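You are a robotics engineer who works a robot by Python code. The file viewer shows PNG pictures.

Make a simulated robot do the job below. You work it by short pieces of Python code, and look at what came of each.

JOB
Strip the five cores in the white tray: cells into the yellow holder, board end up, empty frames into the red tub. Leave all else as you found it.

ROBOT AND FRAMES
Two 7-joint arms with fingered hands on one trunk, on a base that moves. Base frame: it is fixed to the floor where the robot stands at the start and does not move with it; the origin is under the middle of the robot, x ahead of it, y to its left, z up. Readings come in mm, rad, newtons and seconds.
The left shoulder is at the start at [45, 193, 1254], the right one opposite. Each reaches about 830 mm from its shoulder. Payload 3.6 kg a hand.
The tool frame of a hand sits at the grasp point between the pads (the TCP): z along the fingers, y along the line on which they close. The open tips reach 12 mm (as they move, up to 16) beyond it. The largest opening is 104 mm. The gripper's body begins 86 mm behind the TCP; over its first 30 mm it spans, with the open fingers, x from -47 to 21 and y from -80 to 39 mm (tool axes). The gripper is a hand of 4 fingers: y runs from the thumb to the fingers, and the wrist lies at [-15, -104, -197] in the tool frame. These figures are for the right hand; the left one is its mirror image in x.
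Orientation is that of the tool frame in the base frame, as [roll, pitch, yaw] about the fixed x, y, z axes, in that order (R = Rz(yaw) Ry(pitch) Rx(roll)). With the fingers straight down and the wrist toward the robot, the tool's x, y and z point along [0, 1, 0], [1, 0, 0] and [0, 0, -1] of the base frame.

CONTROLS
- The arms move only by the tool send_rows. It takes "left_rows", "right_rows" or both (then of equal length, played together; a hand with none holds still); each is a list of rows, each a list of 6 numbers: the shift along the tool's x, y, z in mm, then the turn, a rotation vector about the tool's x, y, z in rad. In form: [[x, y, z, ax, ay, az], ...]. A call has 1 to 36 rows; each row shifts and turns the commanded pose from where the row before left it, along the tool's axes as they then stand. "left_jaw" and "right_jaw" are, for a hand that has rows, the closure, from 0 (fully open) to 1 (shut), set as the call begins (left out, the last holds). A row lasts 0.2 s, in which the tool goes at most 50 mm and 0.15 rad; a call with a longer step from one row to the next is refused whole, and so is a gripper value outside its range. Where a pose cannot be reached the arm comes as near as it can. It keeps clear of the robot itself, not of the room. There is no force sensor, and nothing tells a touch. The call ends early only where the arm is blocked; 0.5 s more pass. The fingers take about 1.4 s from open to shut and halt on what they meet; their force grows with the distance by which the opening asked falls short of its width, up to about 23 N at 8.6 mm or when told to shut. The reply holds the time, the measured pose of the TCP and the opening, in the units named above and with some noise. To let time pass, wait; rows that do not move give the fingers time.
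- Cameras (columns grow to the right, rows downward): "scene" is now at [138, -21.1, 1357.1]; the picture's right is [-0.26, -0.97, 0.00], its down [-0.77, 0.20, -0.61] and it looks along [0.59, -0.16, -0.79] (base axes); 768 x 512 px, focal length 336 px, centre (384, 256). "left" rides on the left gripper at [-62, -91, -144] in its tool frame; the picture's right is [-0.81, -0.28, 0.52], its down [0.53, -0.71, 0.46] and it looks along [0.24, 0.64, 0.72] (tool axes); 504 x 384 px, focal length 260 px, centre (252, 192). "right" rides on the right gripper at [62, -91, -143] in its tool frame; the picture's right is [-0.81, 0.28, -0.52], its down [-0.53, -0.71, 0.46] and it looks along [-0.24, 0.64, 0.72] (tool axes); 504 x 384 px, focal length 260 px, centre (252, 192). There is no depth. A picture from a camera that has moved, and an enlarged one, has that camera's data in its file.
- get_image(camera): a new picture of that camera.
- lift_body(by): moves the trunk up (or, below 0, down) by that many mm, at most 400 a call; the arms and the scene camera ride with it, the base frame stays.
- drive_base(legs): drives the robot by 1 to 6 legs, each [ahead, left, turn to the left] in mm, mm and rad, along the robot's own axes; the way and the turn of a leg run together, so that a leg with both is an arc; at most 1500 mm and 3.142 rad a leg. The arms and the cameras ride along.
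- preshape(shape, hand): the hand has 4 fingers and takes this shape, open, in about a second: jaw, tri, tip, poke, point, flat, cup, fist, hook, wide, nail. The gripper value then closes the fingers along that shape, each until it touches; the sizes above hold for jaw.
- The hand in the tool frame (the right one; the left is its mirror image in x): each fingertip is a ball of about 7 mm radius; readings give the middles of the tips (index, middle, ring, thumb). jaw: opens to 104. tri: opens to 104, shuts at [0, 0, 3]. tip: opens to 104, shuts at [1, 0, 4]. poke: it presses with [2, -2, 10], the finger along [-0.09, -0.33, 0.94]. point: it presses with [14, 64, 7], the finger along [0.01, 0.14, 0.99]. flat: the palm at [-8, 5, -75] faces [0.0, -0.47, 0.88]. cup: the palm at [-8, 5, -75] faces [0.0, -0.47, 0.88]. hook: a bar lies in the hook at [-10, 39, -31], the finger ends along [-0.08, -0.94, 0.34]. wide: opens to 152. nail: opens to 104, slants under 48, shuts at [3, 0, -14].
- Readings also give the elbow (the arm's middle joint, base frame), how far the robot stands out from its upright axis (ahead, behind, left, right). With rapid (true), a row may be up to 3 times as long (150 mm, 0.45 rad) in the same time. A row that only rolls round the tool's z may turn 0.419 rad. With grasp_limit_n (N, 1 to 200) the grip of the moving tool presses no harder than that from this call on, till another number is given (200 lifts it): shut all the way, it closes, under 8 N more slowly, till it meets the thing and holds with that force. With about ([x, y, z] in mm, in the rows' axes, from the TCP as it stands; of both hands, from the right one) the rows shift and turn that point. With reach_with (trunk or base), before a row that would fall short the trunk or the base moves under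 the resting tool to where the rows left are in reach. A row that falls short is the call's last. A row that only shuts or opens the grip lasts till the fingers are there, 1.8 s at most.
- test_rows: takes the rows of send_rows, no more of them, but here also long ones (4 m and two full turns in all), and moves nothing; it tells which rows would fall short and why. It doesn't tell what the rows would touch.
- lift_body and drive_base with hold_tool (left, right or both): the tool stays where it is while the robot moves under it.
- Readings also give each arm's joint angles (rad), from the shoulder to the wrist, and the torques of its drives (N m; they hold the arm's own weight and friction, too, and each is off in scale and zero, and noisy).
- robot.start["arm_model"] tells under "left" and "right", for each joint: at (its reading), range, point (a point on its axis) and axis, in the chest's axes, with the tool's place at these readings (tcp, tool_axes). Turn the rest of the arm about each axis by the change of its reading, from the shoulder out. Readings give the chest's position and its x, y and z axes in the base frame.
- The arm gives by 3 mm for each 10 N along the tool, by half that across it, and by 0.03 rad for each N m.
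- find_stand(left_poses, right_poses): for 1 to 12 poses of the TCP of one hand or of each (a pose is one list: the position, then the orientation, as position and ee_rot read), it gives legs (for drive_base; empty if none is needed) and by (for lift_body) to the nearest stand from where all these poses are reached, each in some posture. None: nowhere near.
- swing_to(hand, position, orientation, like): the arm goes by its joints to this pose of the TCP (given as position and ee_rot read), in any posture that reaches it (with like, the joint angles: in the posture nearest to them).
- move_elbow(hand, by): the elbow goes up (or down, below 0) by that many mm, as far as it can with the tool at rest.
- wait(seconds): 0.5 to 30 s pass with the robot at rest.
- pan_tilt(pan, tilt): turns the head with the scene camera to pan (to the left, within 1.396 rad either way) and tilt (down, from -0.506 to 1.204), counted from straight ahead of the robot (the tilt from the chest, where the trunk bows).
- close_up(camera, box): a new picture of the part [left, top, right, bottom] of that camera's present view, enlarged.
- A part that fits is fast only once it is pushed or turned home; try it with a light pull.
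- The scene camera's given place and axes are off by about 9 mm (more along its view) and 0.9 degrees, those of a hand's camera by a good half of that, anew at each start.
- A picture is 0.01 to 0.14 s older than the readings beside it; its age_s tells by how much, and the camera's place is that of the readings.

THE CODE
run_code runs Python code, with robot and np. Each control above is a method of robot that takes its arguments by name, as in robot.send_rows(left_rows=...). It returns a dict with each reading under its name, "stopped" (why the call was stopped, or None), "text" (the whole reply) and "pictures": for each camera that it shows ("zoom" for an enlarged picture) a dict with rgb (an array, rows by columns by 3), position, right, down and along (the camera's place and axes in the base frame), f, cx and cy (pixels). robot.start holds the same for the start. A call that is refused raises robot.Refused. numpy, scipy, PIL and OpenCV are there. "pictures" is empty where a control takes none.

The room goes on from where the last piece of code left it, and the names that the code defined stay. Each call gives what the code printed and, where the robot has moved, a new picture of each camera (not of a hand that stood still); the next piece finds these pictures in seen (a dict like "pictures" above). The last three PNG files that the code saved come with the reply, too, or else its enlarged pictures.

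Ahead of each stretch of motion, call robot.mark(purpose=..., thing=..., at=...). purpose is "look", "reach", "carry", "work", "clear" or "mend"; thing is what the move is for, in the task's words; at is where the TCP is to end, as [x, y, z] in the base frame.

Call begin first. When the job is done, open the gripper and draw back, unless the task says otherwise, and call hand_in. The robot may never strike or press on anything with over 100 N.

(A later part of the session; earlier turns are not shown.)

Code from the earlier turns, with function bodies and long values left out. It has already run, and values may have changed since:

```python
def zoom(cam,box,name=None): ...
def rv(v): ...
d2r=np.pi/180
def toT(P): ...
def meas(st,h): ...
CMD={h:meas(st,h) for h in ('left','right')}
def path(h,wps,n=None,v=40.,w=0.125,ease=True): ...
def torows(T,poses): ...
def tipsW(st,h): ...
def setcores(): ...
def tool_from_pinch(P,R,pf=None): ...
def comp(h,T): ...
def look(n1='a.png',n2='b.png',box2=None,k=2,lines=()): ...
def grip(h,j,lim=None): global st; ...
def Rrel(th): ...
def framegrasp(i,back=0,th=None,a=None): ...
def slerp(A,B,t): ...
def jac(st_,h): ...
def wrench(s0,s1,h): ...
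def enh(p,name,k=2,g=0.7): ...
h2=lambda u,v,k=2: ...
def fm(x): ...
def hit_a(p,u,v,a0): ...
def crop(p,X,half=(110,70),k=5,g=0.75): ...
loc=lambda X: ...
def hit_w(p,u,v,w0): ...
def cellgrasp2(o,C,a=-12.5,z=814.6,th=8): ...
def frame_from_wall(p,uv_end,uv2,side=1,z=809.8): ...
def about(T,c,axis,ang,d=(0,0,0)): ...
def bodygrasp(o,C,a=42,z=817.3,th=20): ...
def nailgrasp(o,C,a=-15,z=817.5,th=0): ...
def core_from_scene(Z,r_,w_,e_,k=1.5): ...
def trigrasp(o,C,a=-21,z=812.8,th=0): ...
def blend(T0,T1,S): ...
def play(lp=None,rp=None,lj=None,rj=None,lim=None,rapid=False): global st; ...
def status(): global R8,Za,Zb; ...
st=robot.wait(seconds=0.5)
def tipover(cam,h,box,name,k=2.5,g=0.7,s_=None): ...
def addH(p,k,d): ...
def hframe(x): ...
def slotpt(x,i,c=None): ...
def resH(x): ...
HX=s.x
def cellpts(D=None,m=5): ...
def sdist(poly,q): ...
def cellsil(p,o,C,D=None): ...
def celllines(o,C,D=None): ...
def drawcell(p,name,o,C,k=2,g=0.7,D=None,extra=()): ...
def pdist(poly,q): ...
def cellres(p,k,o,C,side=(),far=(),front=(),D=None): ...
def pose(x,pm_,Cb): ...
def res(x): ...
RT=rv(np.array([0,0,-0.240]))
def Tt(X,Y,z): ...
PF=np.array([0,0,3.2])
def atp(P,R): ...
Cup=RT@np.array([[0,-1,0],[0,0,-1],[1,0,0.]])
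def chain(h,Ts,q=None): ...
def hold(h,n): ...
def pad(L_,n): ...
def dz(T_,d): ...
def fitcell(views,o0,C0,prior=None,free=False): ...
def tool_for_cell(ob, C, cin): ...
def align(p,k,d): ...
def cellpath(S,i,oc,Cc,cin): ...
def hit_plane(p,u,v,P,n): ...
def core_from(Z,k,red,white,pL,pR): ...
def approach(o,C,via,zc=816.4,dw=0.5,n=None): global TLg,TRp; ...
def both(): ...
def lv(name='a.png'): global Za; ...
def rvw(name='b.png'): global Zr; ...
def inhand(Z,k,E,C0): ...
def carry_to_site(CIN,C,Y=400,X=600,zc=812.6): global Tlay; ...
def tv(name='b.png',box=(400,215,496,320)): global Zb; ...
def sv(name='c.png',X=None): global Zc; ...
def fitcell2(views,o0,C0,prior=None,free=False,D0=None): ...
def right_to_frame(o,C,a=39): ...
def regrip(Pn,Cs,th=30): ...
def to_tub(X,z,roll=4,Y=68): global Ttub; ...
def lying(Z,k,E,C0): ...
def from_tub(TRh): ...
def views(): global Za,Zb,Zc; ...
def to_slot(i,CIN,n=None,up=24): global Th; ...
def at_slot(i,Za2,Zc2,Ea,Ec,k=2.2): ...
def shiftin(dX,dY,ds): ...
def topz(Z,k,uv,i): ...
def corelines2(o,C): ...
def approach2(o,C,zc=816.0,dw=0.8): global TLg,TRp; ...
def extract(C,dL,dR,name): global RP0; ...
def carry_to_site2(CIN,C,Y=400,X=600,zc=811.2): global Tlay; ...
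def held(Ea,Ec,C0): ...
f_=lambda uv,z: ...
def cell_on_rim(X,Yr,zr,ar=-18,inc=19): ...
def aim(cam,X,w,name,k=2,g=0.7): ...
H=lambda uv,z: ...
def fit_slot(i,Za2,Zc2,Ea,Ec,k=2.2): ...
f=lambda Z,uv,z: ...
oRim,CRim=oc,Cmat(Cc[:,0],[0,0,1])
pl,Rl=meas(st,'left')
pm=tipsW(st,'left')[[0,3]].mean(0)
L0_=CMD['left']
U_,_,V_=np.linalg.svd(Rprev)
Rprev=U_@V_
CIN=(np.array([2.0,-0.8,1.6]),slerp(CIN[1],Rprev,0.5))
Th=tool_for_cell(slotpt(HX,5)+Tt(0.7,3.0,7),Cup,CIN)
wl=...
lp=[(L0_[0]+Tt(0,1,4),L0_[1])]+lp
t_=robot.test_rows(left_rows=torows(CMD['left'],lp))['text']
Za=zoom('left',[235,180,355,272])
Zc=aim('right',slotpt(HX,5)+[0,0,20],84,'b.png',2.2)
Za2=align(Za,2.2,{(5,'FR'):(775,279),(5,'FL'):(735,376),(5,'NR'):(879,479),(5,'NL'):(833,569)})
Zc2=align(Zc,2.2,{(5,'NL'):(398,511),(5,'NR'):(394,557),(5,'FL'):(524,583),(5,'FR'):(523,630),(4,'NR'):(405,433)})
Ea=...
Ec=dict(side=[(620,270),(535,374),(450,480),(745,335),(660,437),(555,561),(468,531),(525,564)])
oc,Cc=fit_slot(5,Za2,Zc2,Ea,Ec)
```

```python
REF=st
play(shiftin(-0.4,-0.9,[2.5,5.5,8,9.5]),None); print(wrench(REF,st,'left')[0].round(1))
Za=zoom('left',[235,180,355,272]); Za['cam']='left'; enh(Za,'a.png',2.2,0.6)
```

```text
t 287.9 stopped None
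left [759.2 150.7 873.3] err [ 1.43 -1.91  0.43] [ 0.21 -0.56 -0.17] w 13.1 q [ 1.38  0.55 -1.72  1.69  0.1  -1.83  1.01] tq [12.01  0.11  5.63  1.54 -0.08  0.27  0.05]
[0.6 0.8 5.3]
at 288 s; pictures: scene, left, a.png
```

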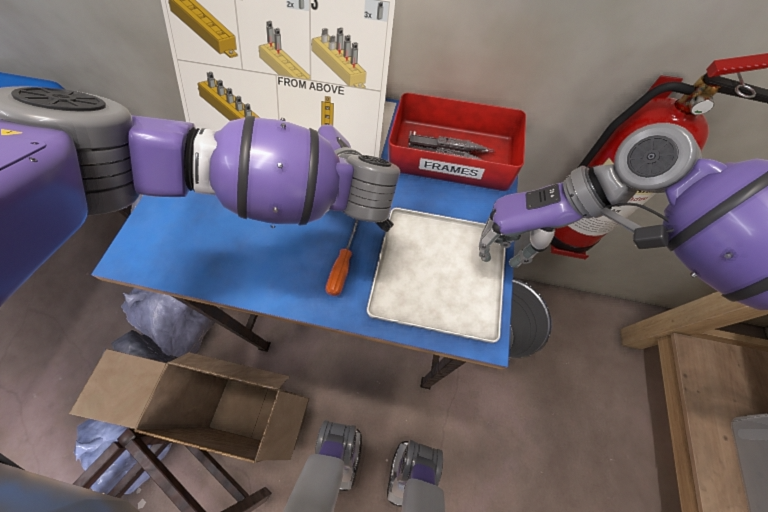

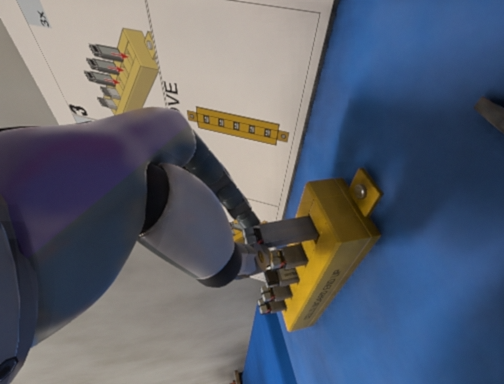

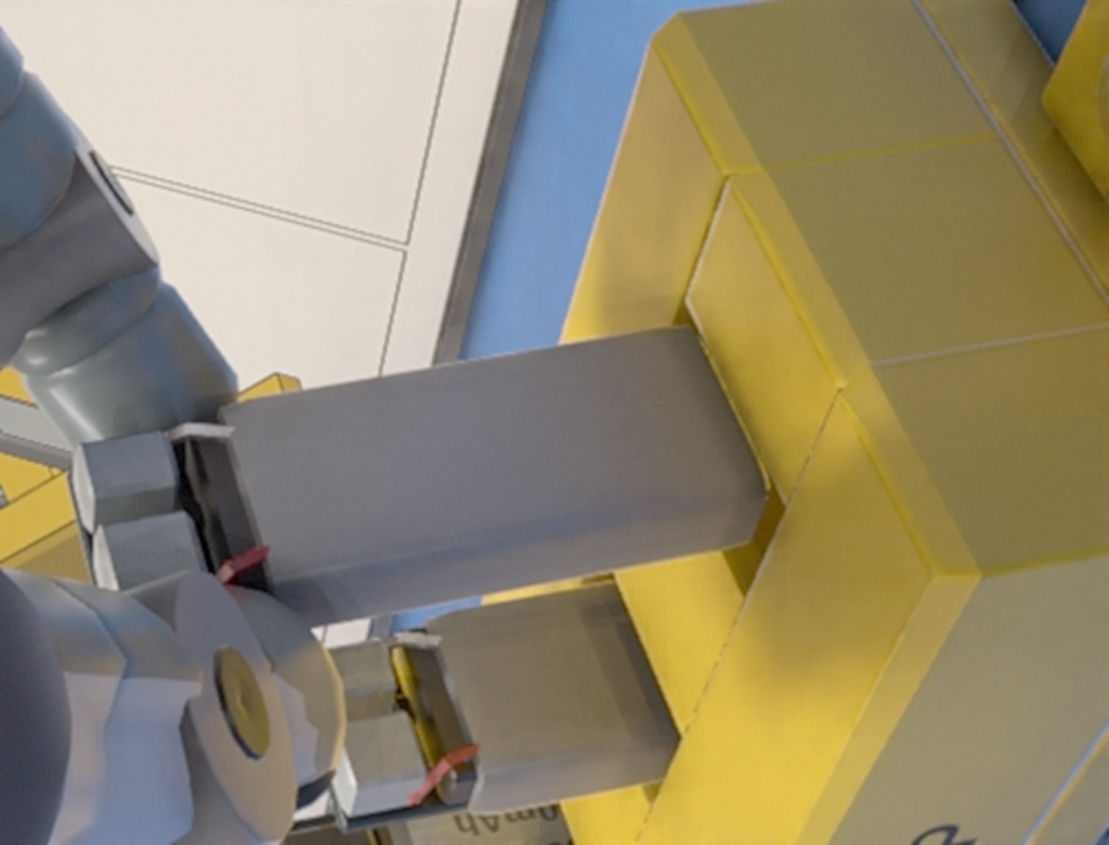

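```python
Zc=aim('right',slotpt(HX,5)+[0,0,20],84,'b.png',2.2); Zd=aim('right',slotpt(HX,5)+[0,0,3],40,'c.png',2)
```

```text
at 288 s; pictures: b.png, c.png
```

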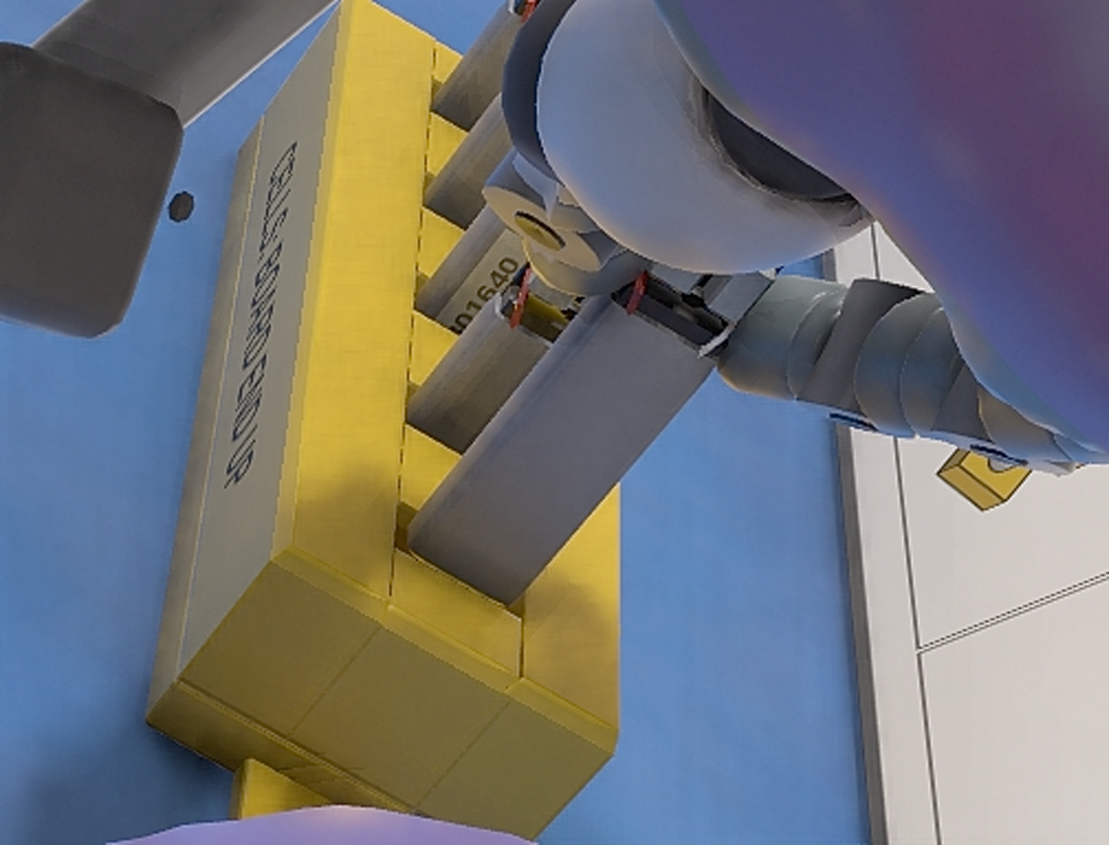

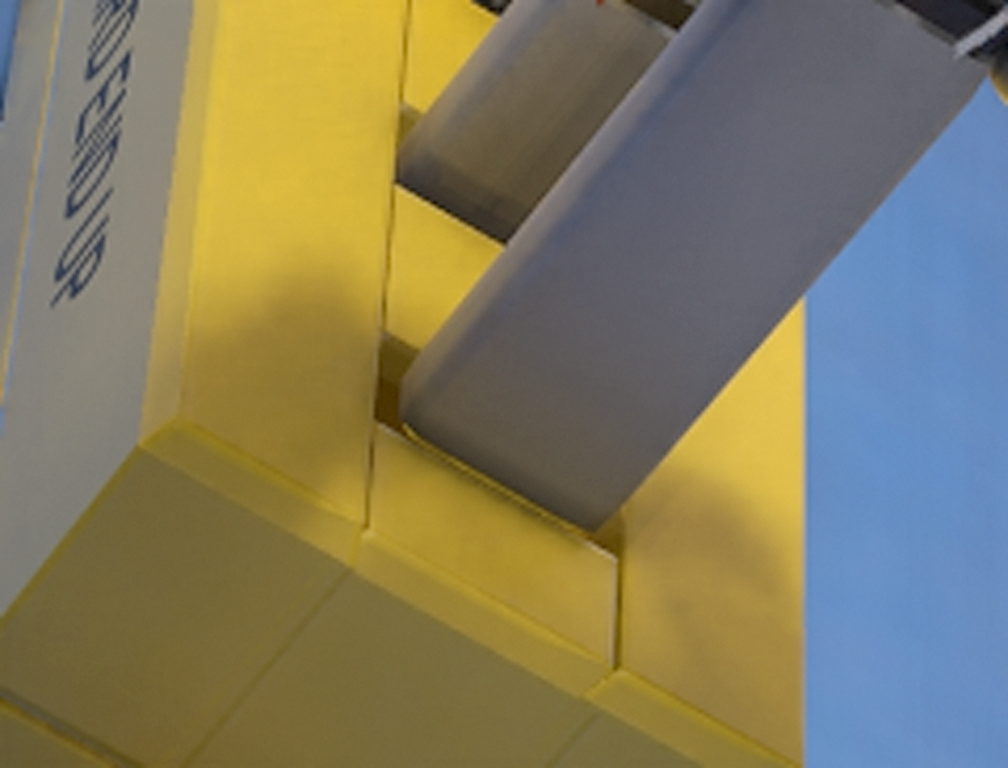

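```python
L0_=CMD['left']
play([(L0_[0]+Tt(*d),L0_[1]) for d in [(0,0.4,3.8),(0,2.5,3.8),(0,2.6,1),(0,2.6,-2.5)]],None); print(wrench(REF,st,'left')[0].round(1))
Za=zoom('left',[235,180,355,272]); Za['cam']='left'; enh(Za,'a.png',2.2,0.6); Zd=aim('right',slotpt(HX,5)+[0,0,8],56,'c.png',2)
```

```text
t 289.0 stopped None
left [759.  154.6 872. ] err [ 0.61 -0.53  1.63] [ 0.26 -0.64 -0.09] w 13.0 q [ 1.39  0.55 -1.75  1.69  0.11 -1.83  1.03] tq [11.05  0.42  5.38  1.87  0.21  0.69  0.11]
[0.3 1.3 7.8]
at 289 s; pictures: scene, left, a.png, c.png
```

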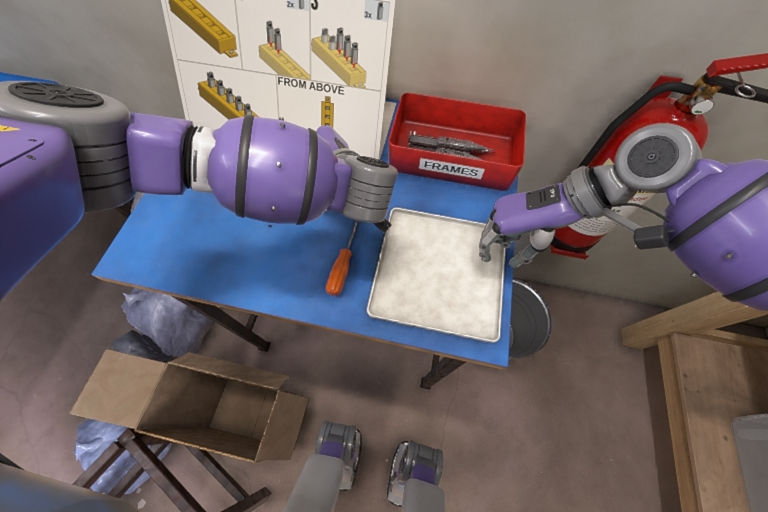

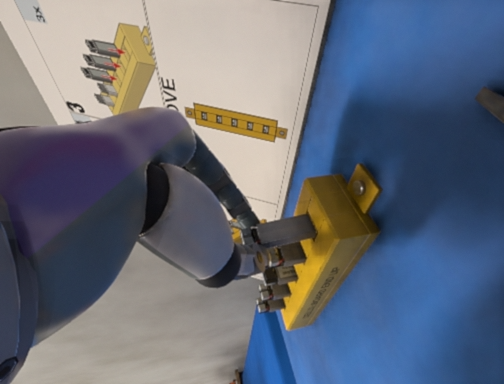

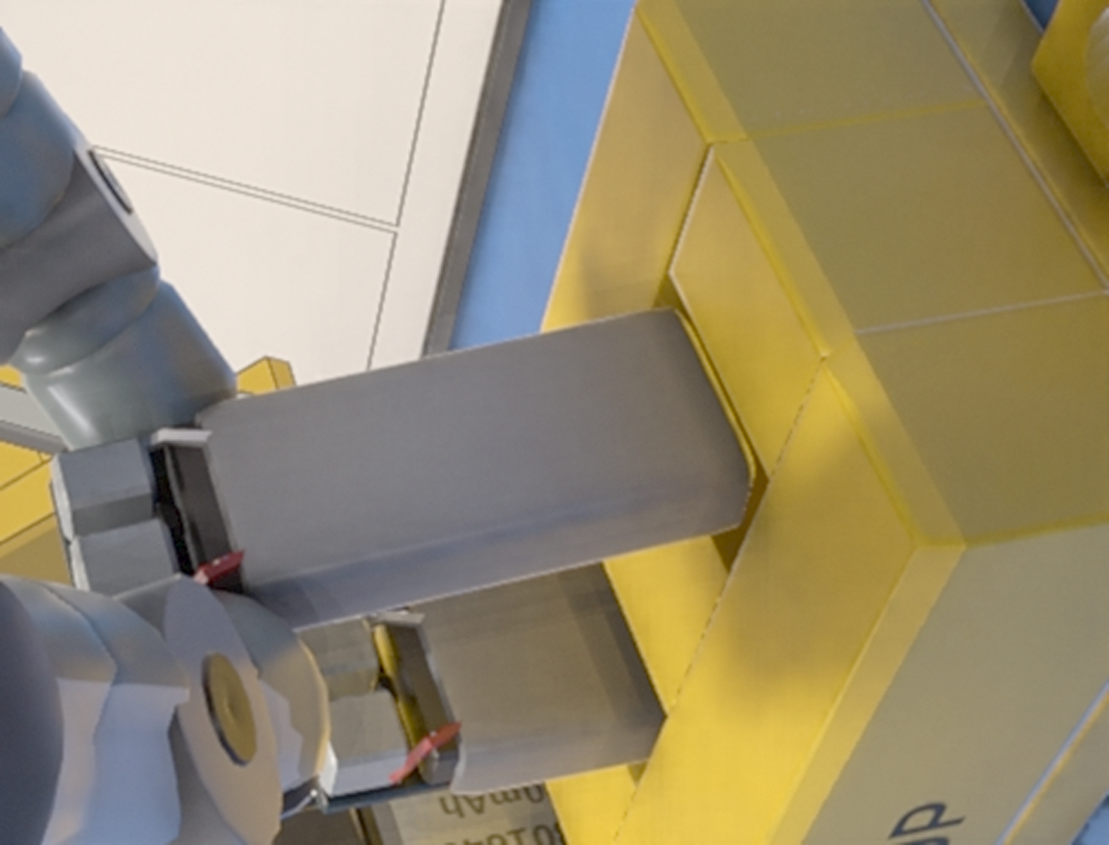

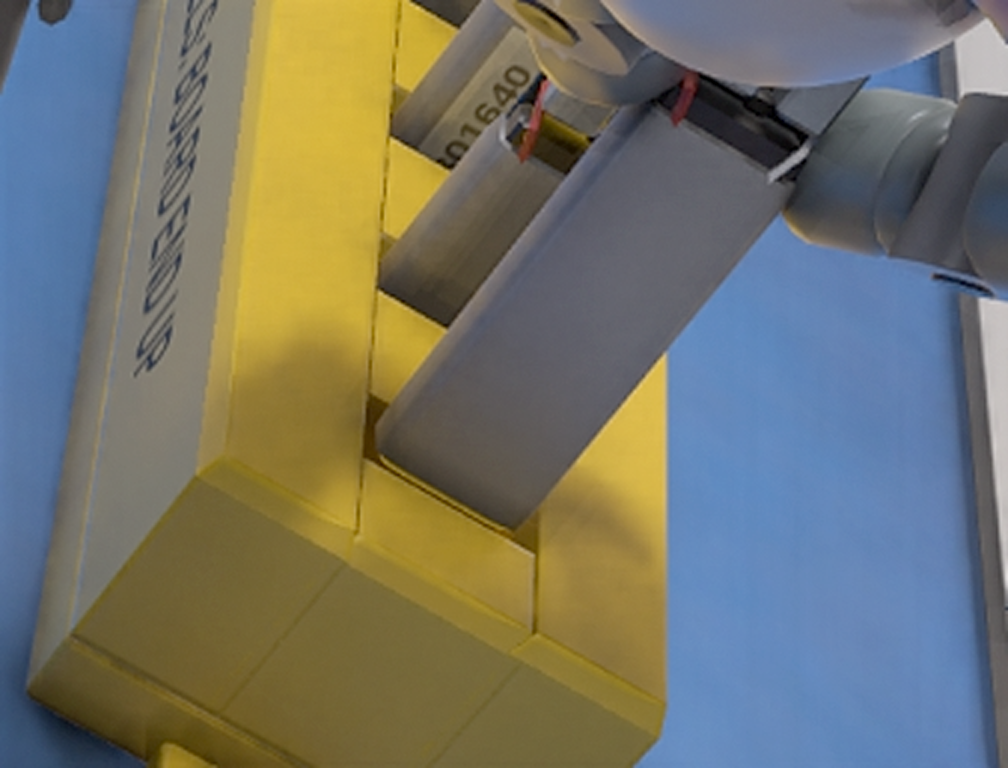

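```python
robot.mark(purpose='mend',thing='line the cell up with slot 5',at=[float(x) for x in CMD['left'][0]+[0,0,8]])
play([dz(CMD['left'],4.5),dz(CMD['left'],8)],None); print(wrench(REF,st,'left')[0].round(1),st['left_fingertips'])
Za=zoom('left',[235,180,355,272]); Za['cam']='left'; enh(Za,'a.png',2.2,0.6); Zc=aim('right',slotpt(HX,5)+[0,0,20],84,'b.png',2.2)
```

```text
t 289.7 stopped None
left [758.6 154.6 876.1] err [ 0.21 -0.53 -2.27] [ 0.06 -0.43 -0.2 ] w 13.0 q [ 1.4   0.56 -1.75  1.71  0.12 -1.83  1.02] tq [14.91  1.56  7.13  1.7  -0.73 -0.38 -0.16]
[ 0.6 -0.1 -0.2] [[-0.8, 10.7, 4.3], [8.7, -2.1, -58.9], [24.9, -4.1, -65.7], [-0.9, -15.2, 3.8]]
at 290 s; pictures: scene, left, a.png, b.png
```

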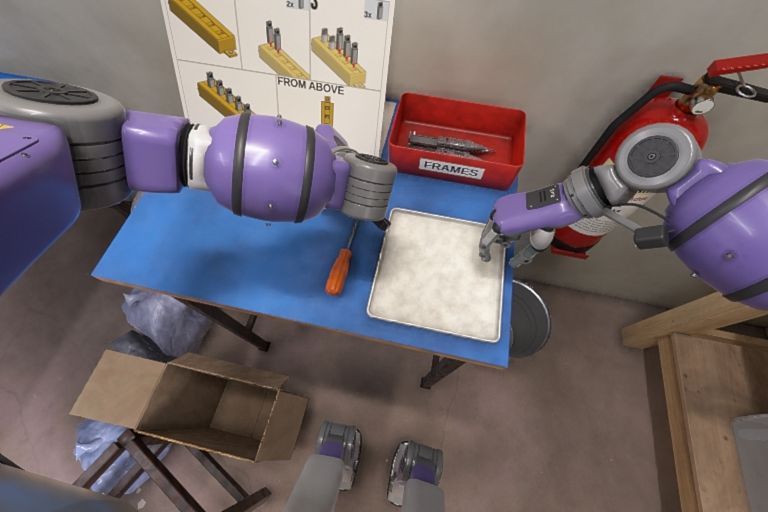

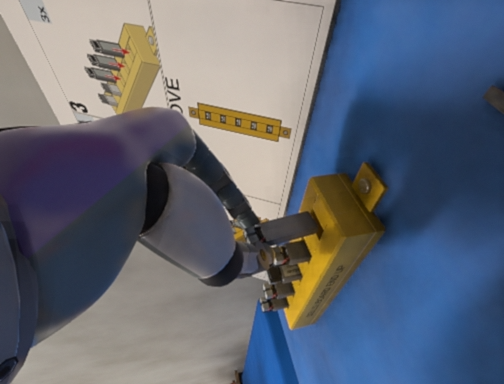

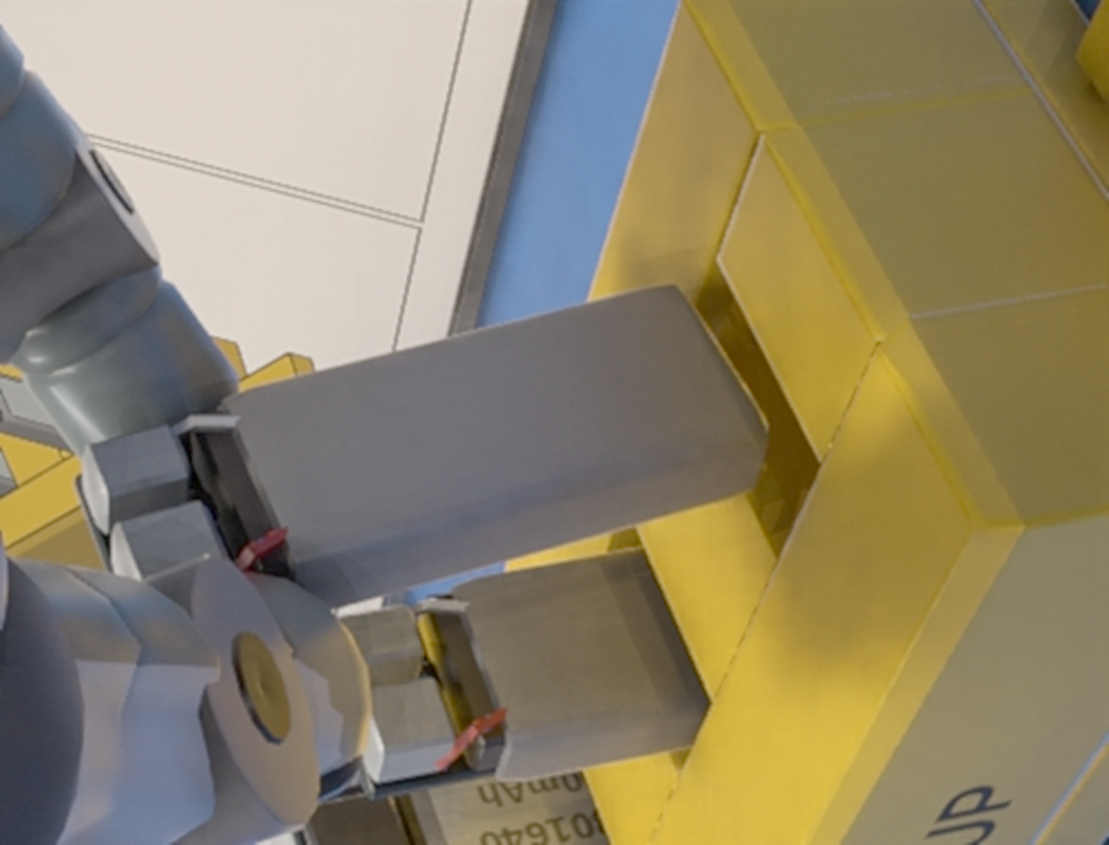

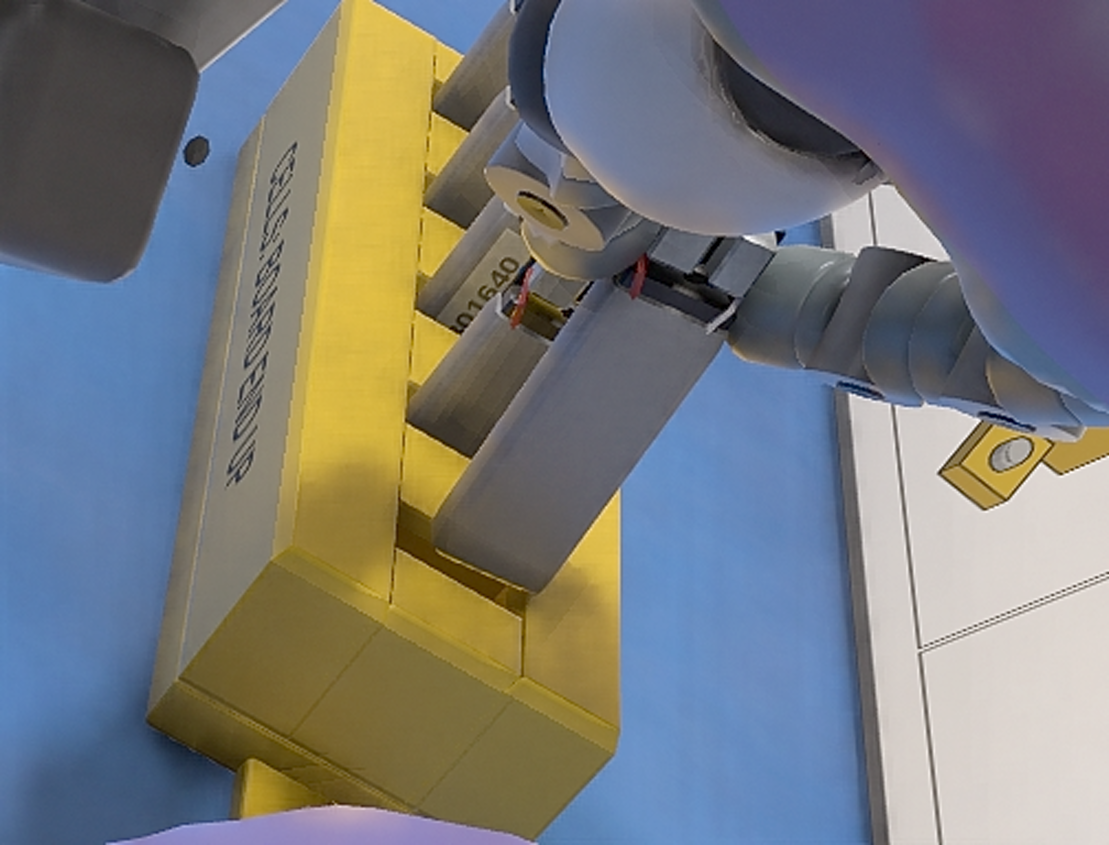

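```python
Za2=align(Za,2.2,{(5,'FR'):(719,258),(5,'NR'):(821,461),(5,'NL'):(778,556),(4,'NR'):(710,706)})
Zc2=align(Zc,2.2,{(5,'NL'):(399,500),(5,'NR'):(395,546),(5,'FR'):(523,620),(4,'NR'):(405,422)})
Ea=dict(side=[(245,391),(450,338),(655,288),(695,312),(760,415),(345,605),(550,545),(735,496)],front=[(247,440),(278,515)])
Ec=dict(side=[(592,287),(515,395),(440,508),(717,350),(630,470),(550,580),(455,560),(515,588)])
oc,Cc=fit_slot(5,Za2,Zc2,Ea,Ec)
```

```text
left offset mm [0.02 0.23] sd [0.11 0.19]
right offset mm [0.2  0.61] sd [0.19 0.14]
shift [0.3 1.8 2.5] rot [1.  0.4 5.2] dims [np.float64(37.4), np.float64(16.2), np.float64(8.6)] offs [-0.1 -0.1 -0.1 -0. ] rms 0.55
bottom rel slot [3.2 1.6 1.2] rot [-0.2 -5.6  0.8]
at 290 s; pictures: a.png, b.png
```

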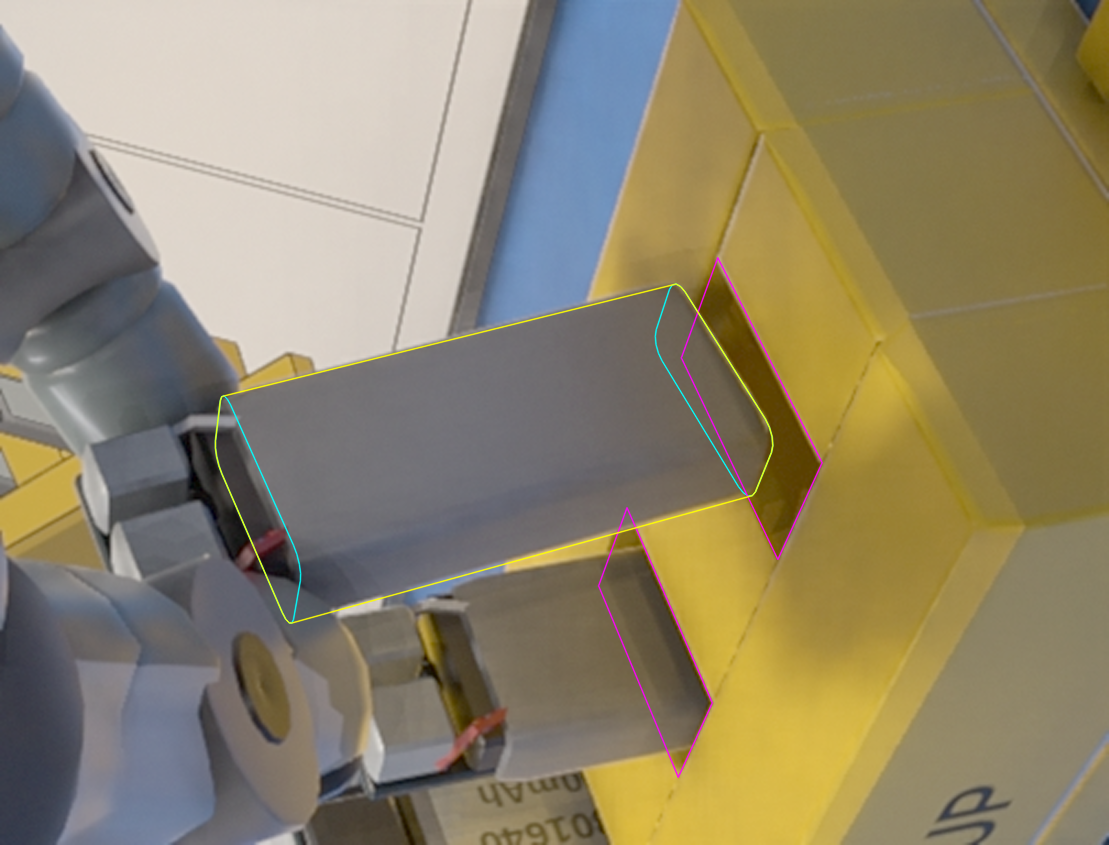

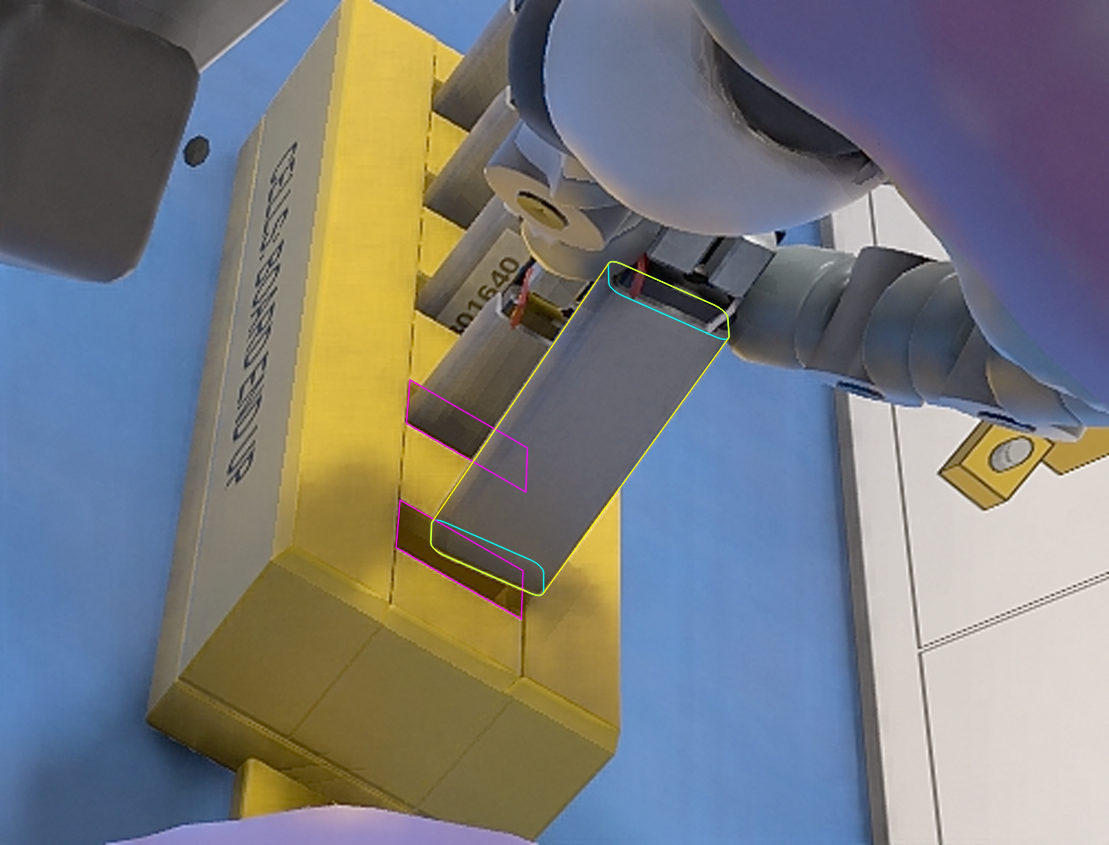

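```python
L0_=CMD['left']; P0=L0_[0]+L0_[1]@PF; Rn=rv(RT[:,1]*4.6*d2r)@L0_[1]
Tn=atp(P0+Tt(1.0,0.9,0.3),Rn)
play([atp(P0+Tt(0.5,0.5,0.5),slerp(L0_[1],Rn,0.6)),Tn],None)
Za=zoom('left',[235,180,355,272]); Za['cam']='left'; enh(Za,'a.png',2.2,0.6); Zc=aim('right',slotpt(HX,5)+[0,0,20],84,'b.png',2.2)
```

```text
t 290.6 stopped None
left [761.2 154.1 877.3] err [ 1.47 -1.63 -1.37] [ 0.18 -0.13 -0.28] w 12.9 q [ 1.41  0.56 -1.72  1.69  0.19 -1.81  0.95] tq [15.46  2.    7.22  1.65 -0.75 -0.28 -0.09]
at 291 s; pictures: scene, left, a.png, b.png
```

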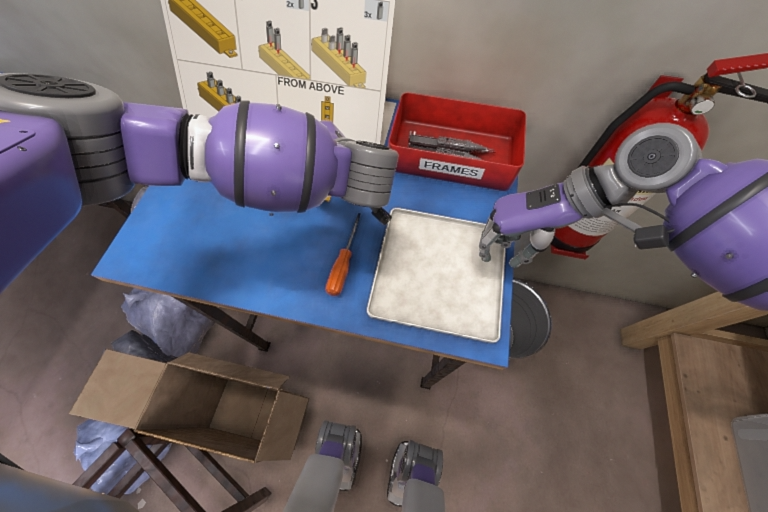

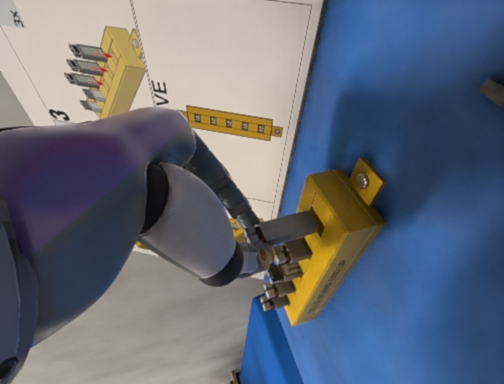

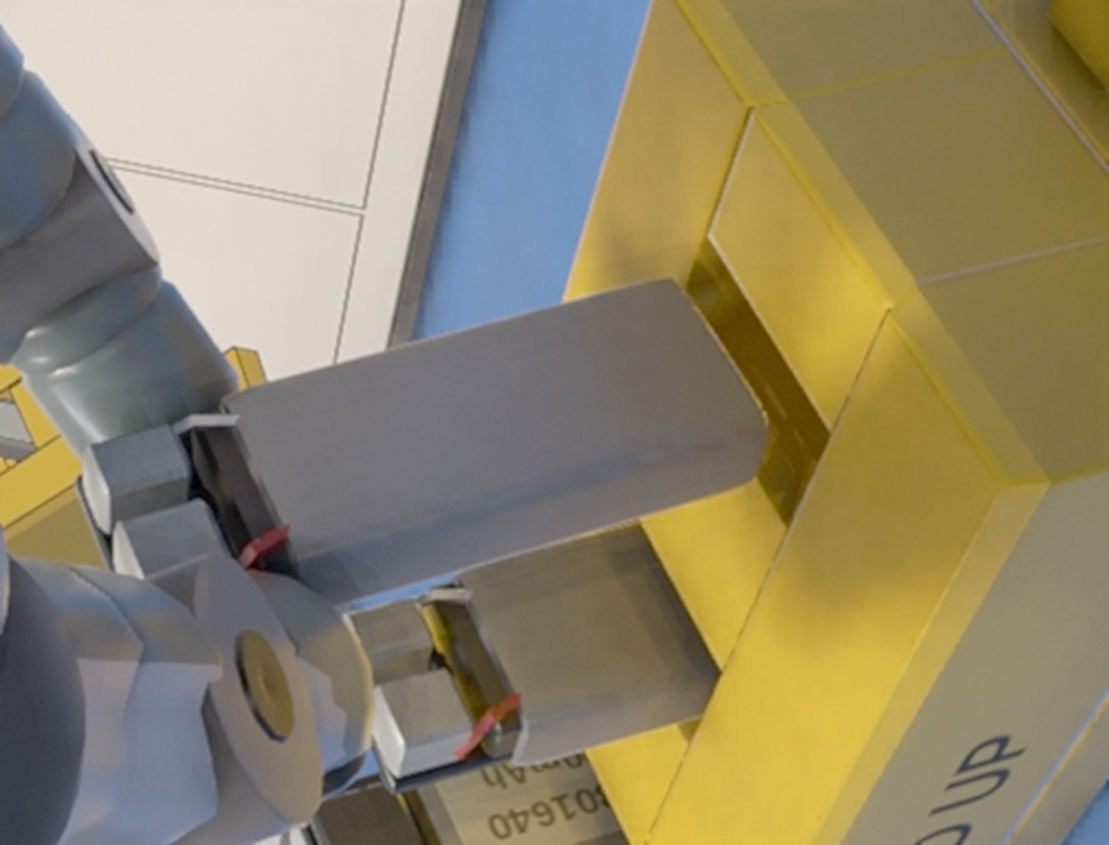

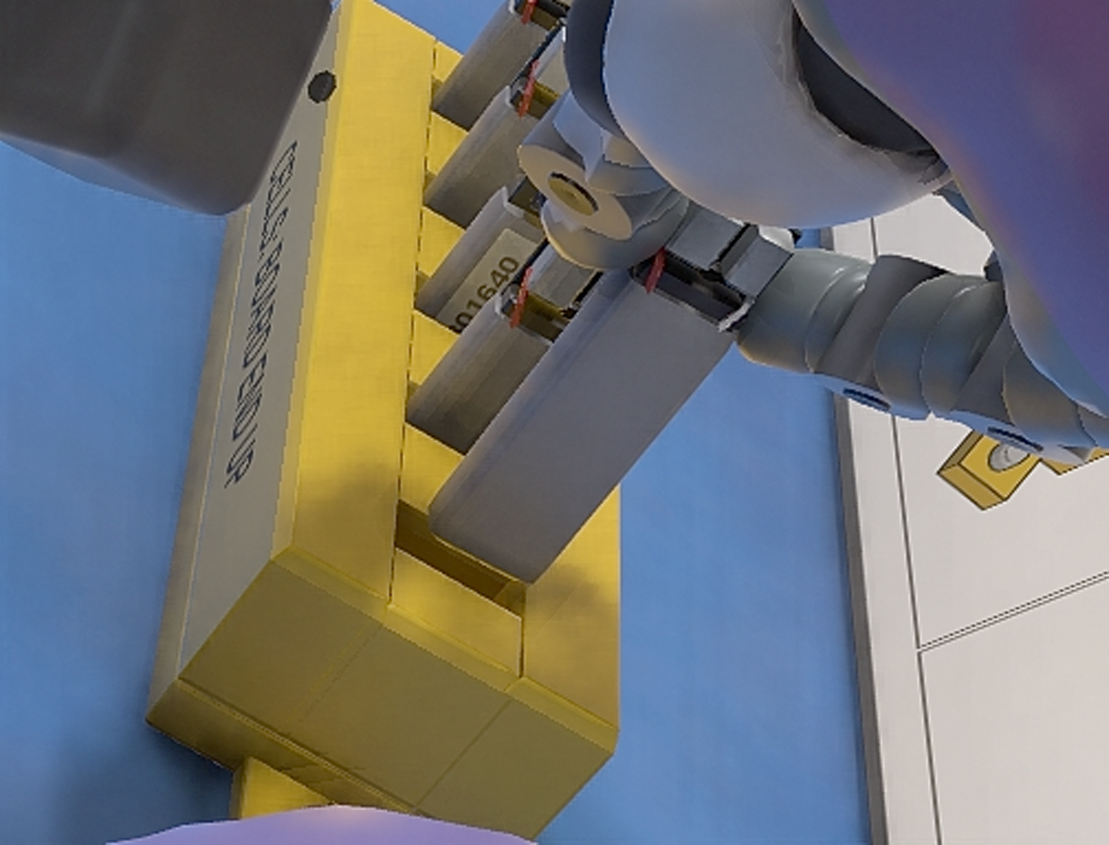

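```python
Za2=align(Za,2.2,{(5,'FR'):(710,236),(5,'NR'):(830,432),(5,'NL'):(788,526),(4,'NR'):(721,672)})
Zc2=align(Zc,2.2,{(5,'NL'):(399,500),(5,'NR'):(395,546),(5,'FR'):(523,620),(4,'NR'):(405,422)})
Ea=dict(side=[(245,388),(450,333),(655,283),(695,306),(760,410),(345,602),(550,540),(738,488)],front=[(247,440),(280,515)])
Ec=dict(side=[(600,281),(518,387),(437,497),(725,348),(635,463),(545,570),(452,548),(510,578)])
oc,Cc=fit_slot(5,Za2,Zc2,Ea,Ec)
```

```text
left offset mm [ 1.22 -0.56] sd [0.1  0.11]
right offset mm [0.18 0.99] sd [0.19 0.14]
shift [0.2 3.7 3.8] rot [ 1.4 -0.1  6.7] dims [np.float64(37.4), np.float64(16.2), np.float64(8.6)] offs [-0.1 -0.1 -0.1 -0. ] rms 0.61
bottom rel slot [1.3 0.8 2.5] rot [ 0.3 -2.1  1.1]
at 291 s; pictures: a.png, b.png
```

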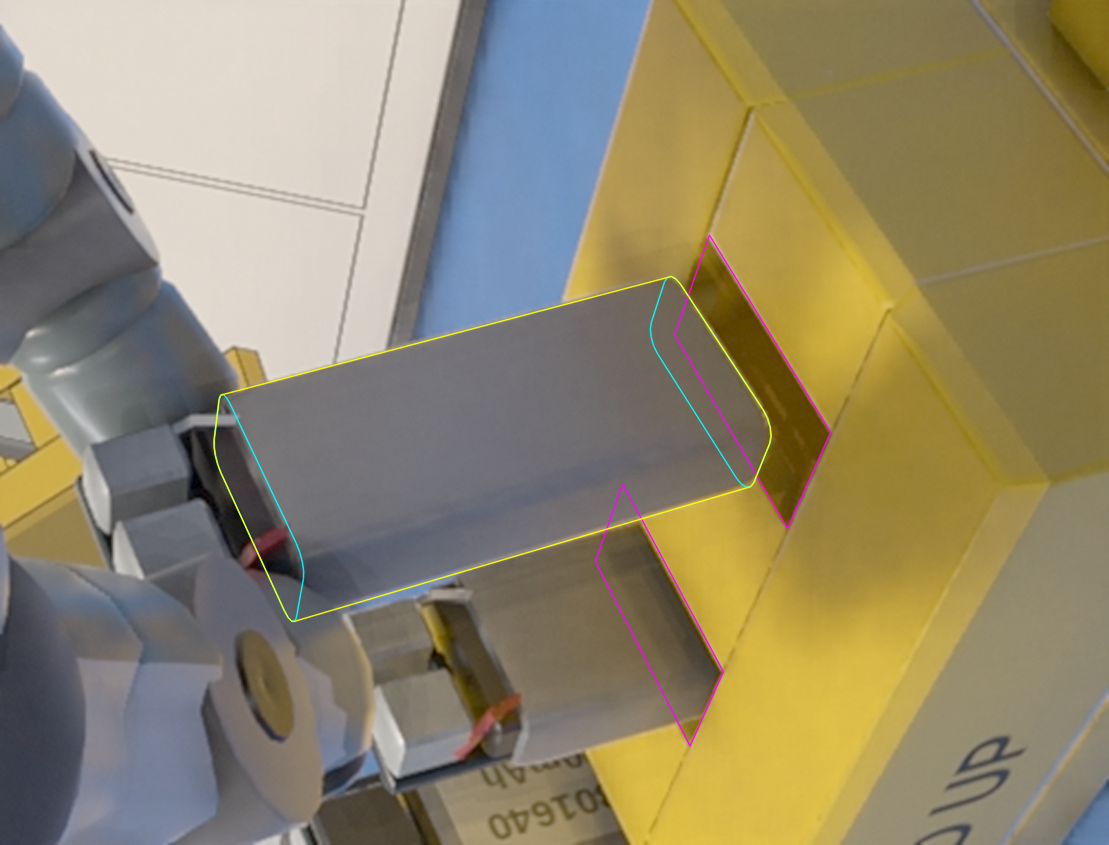

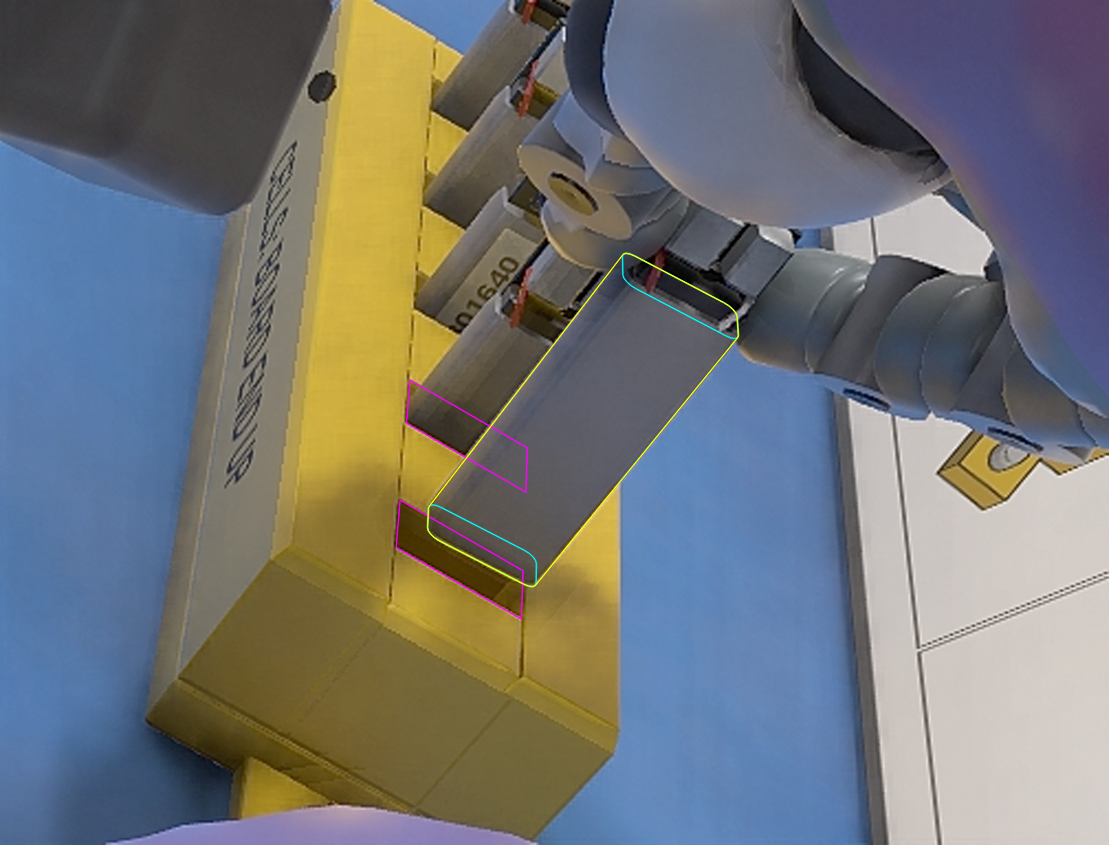

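```python
print(meas(st,'left') if False else None)
print({k:(v if k not in('pictures','text') else None) for k,v in st.items()})
print(CMD)
```

```text
None
{'stopped': None, 'text': None, 'clock': 290.6, 'left_position': [761.2, 154.1, 877.3], 'left_ee_rot': [-3.082, -0.933, 1.282], 'left_gripper_width': 12.9, 'left_shape': 'tip', 'left_fingertips': [[-0.8, 10.7, 4.3], [8.7, -2.1, -58.9], [24.9, -4.1, -65.7], [-1.5, -15.1, 2.7]], 'left_joint angles': [1.414, 0.557, -1.717, 1.686, 0.192, -1.813, 0.948], 'left_joint torques': [15.46, 2.0, 7.22, 1.65, -0.75, -0.28, -0.09], 'left_elbow': [580.5, 296.2, 1117.4], 'right_position': [573.2, -170.8, 872.0], 'right_ee_rot': [-3.137, -0.174, 2.905], 'right_gripper_width': 26.4, 'right_shape': 'tip', 'right_fingertips': [[0.0, 21.2, 4.1], [-9.1, -4.4, -46.8], [-24.9, -6.8, -56.0], [-0.3, -21.7, 3.0]], 'right_joint angles': [1.107, 0.808, -1.065, 1.672, 1.655, -1.22, -0.913], 'right_joint torques': [9.67, 4.56, 7.99, 2.85, 0.63, 0.27, 0.0], 'right_elbow': [330.7, -394.7, 1096.0], "left joints allow a turn about the tool's z of": [2.443, -1.222], 'trunk travel left (down, up)': [-479.0, 57.0], 'robot x, y, heading': [220.6, 45.5, -0.247], 'stands out': [544.0, 260.0, 400.0, 477.0], 'chest position': [245.1, 39.6, 1259.3], 'chest axes': [[0.9163, -0.2314, -0.3269], [0.2448, 0.9696, 0.0], [0.317, -0.08, 0.945]], 'head pan, tilt': [0.222, 1.1], 'pictures': None}
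{'left': (array([759.73, 155.73, 878.67]), array([[ 0.17,  0.97,  0.17],
       [ 0.57, -0.23,  0.78],
       [ 0.8 , -0.04, -0.6 ]])), 'right': (array([ 571.35, -170.71,  871.15]), array([[-0.96,  0.24, -0.17],
       [ 0.23,  0.97,  0.04],
       [ 0.17,  0.  , -0.98]]))}
at 291 s; pictures: none, as the robot has not moved
```

```python
robot.mark(purpose="carry", thing="last cell into slot 5 of the yellow holder", at=[761,155,859])
REF=st
play(shiftin(0,1.3,[0,2,4.5,6.5]),None)
print(wrench(REF,st,'left')[0].round(1), st['left_position'], st['left_gripper_width'])
Za=zoom('left',[235,180,355,272]); Za['cam']='left'; enh(Za,'a.png',2.2,.6)
Zc=aim('right',slotpt(HX,5)+[0,0,20],84,'b.png',2.2)
```

```text
t 291.7 stopped None
left [761.1 155.5 870.6] err [ 1.06 -1.49 -1.57] [ 0.18 -0.13 -0.17] w 12.6 q [ 1.4   0.56 -1.72  1.67  0.18 -1.8   0.95] tq [14.9   0.86  6.47  0.88 -0.76 -0.25 -0.15]
[-0.4 -0.4  0.8] [761.1, 155.5, 870.6] 12.6
at 292 s; pictures: scene, left, a.png, b.png
```

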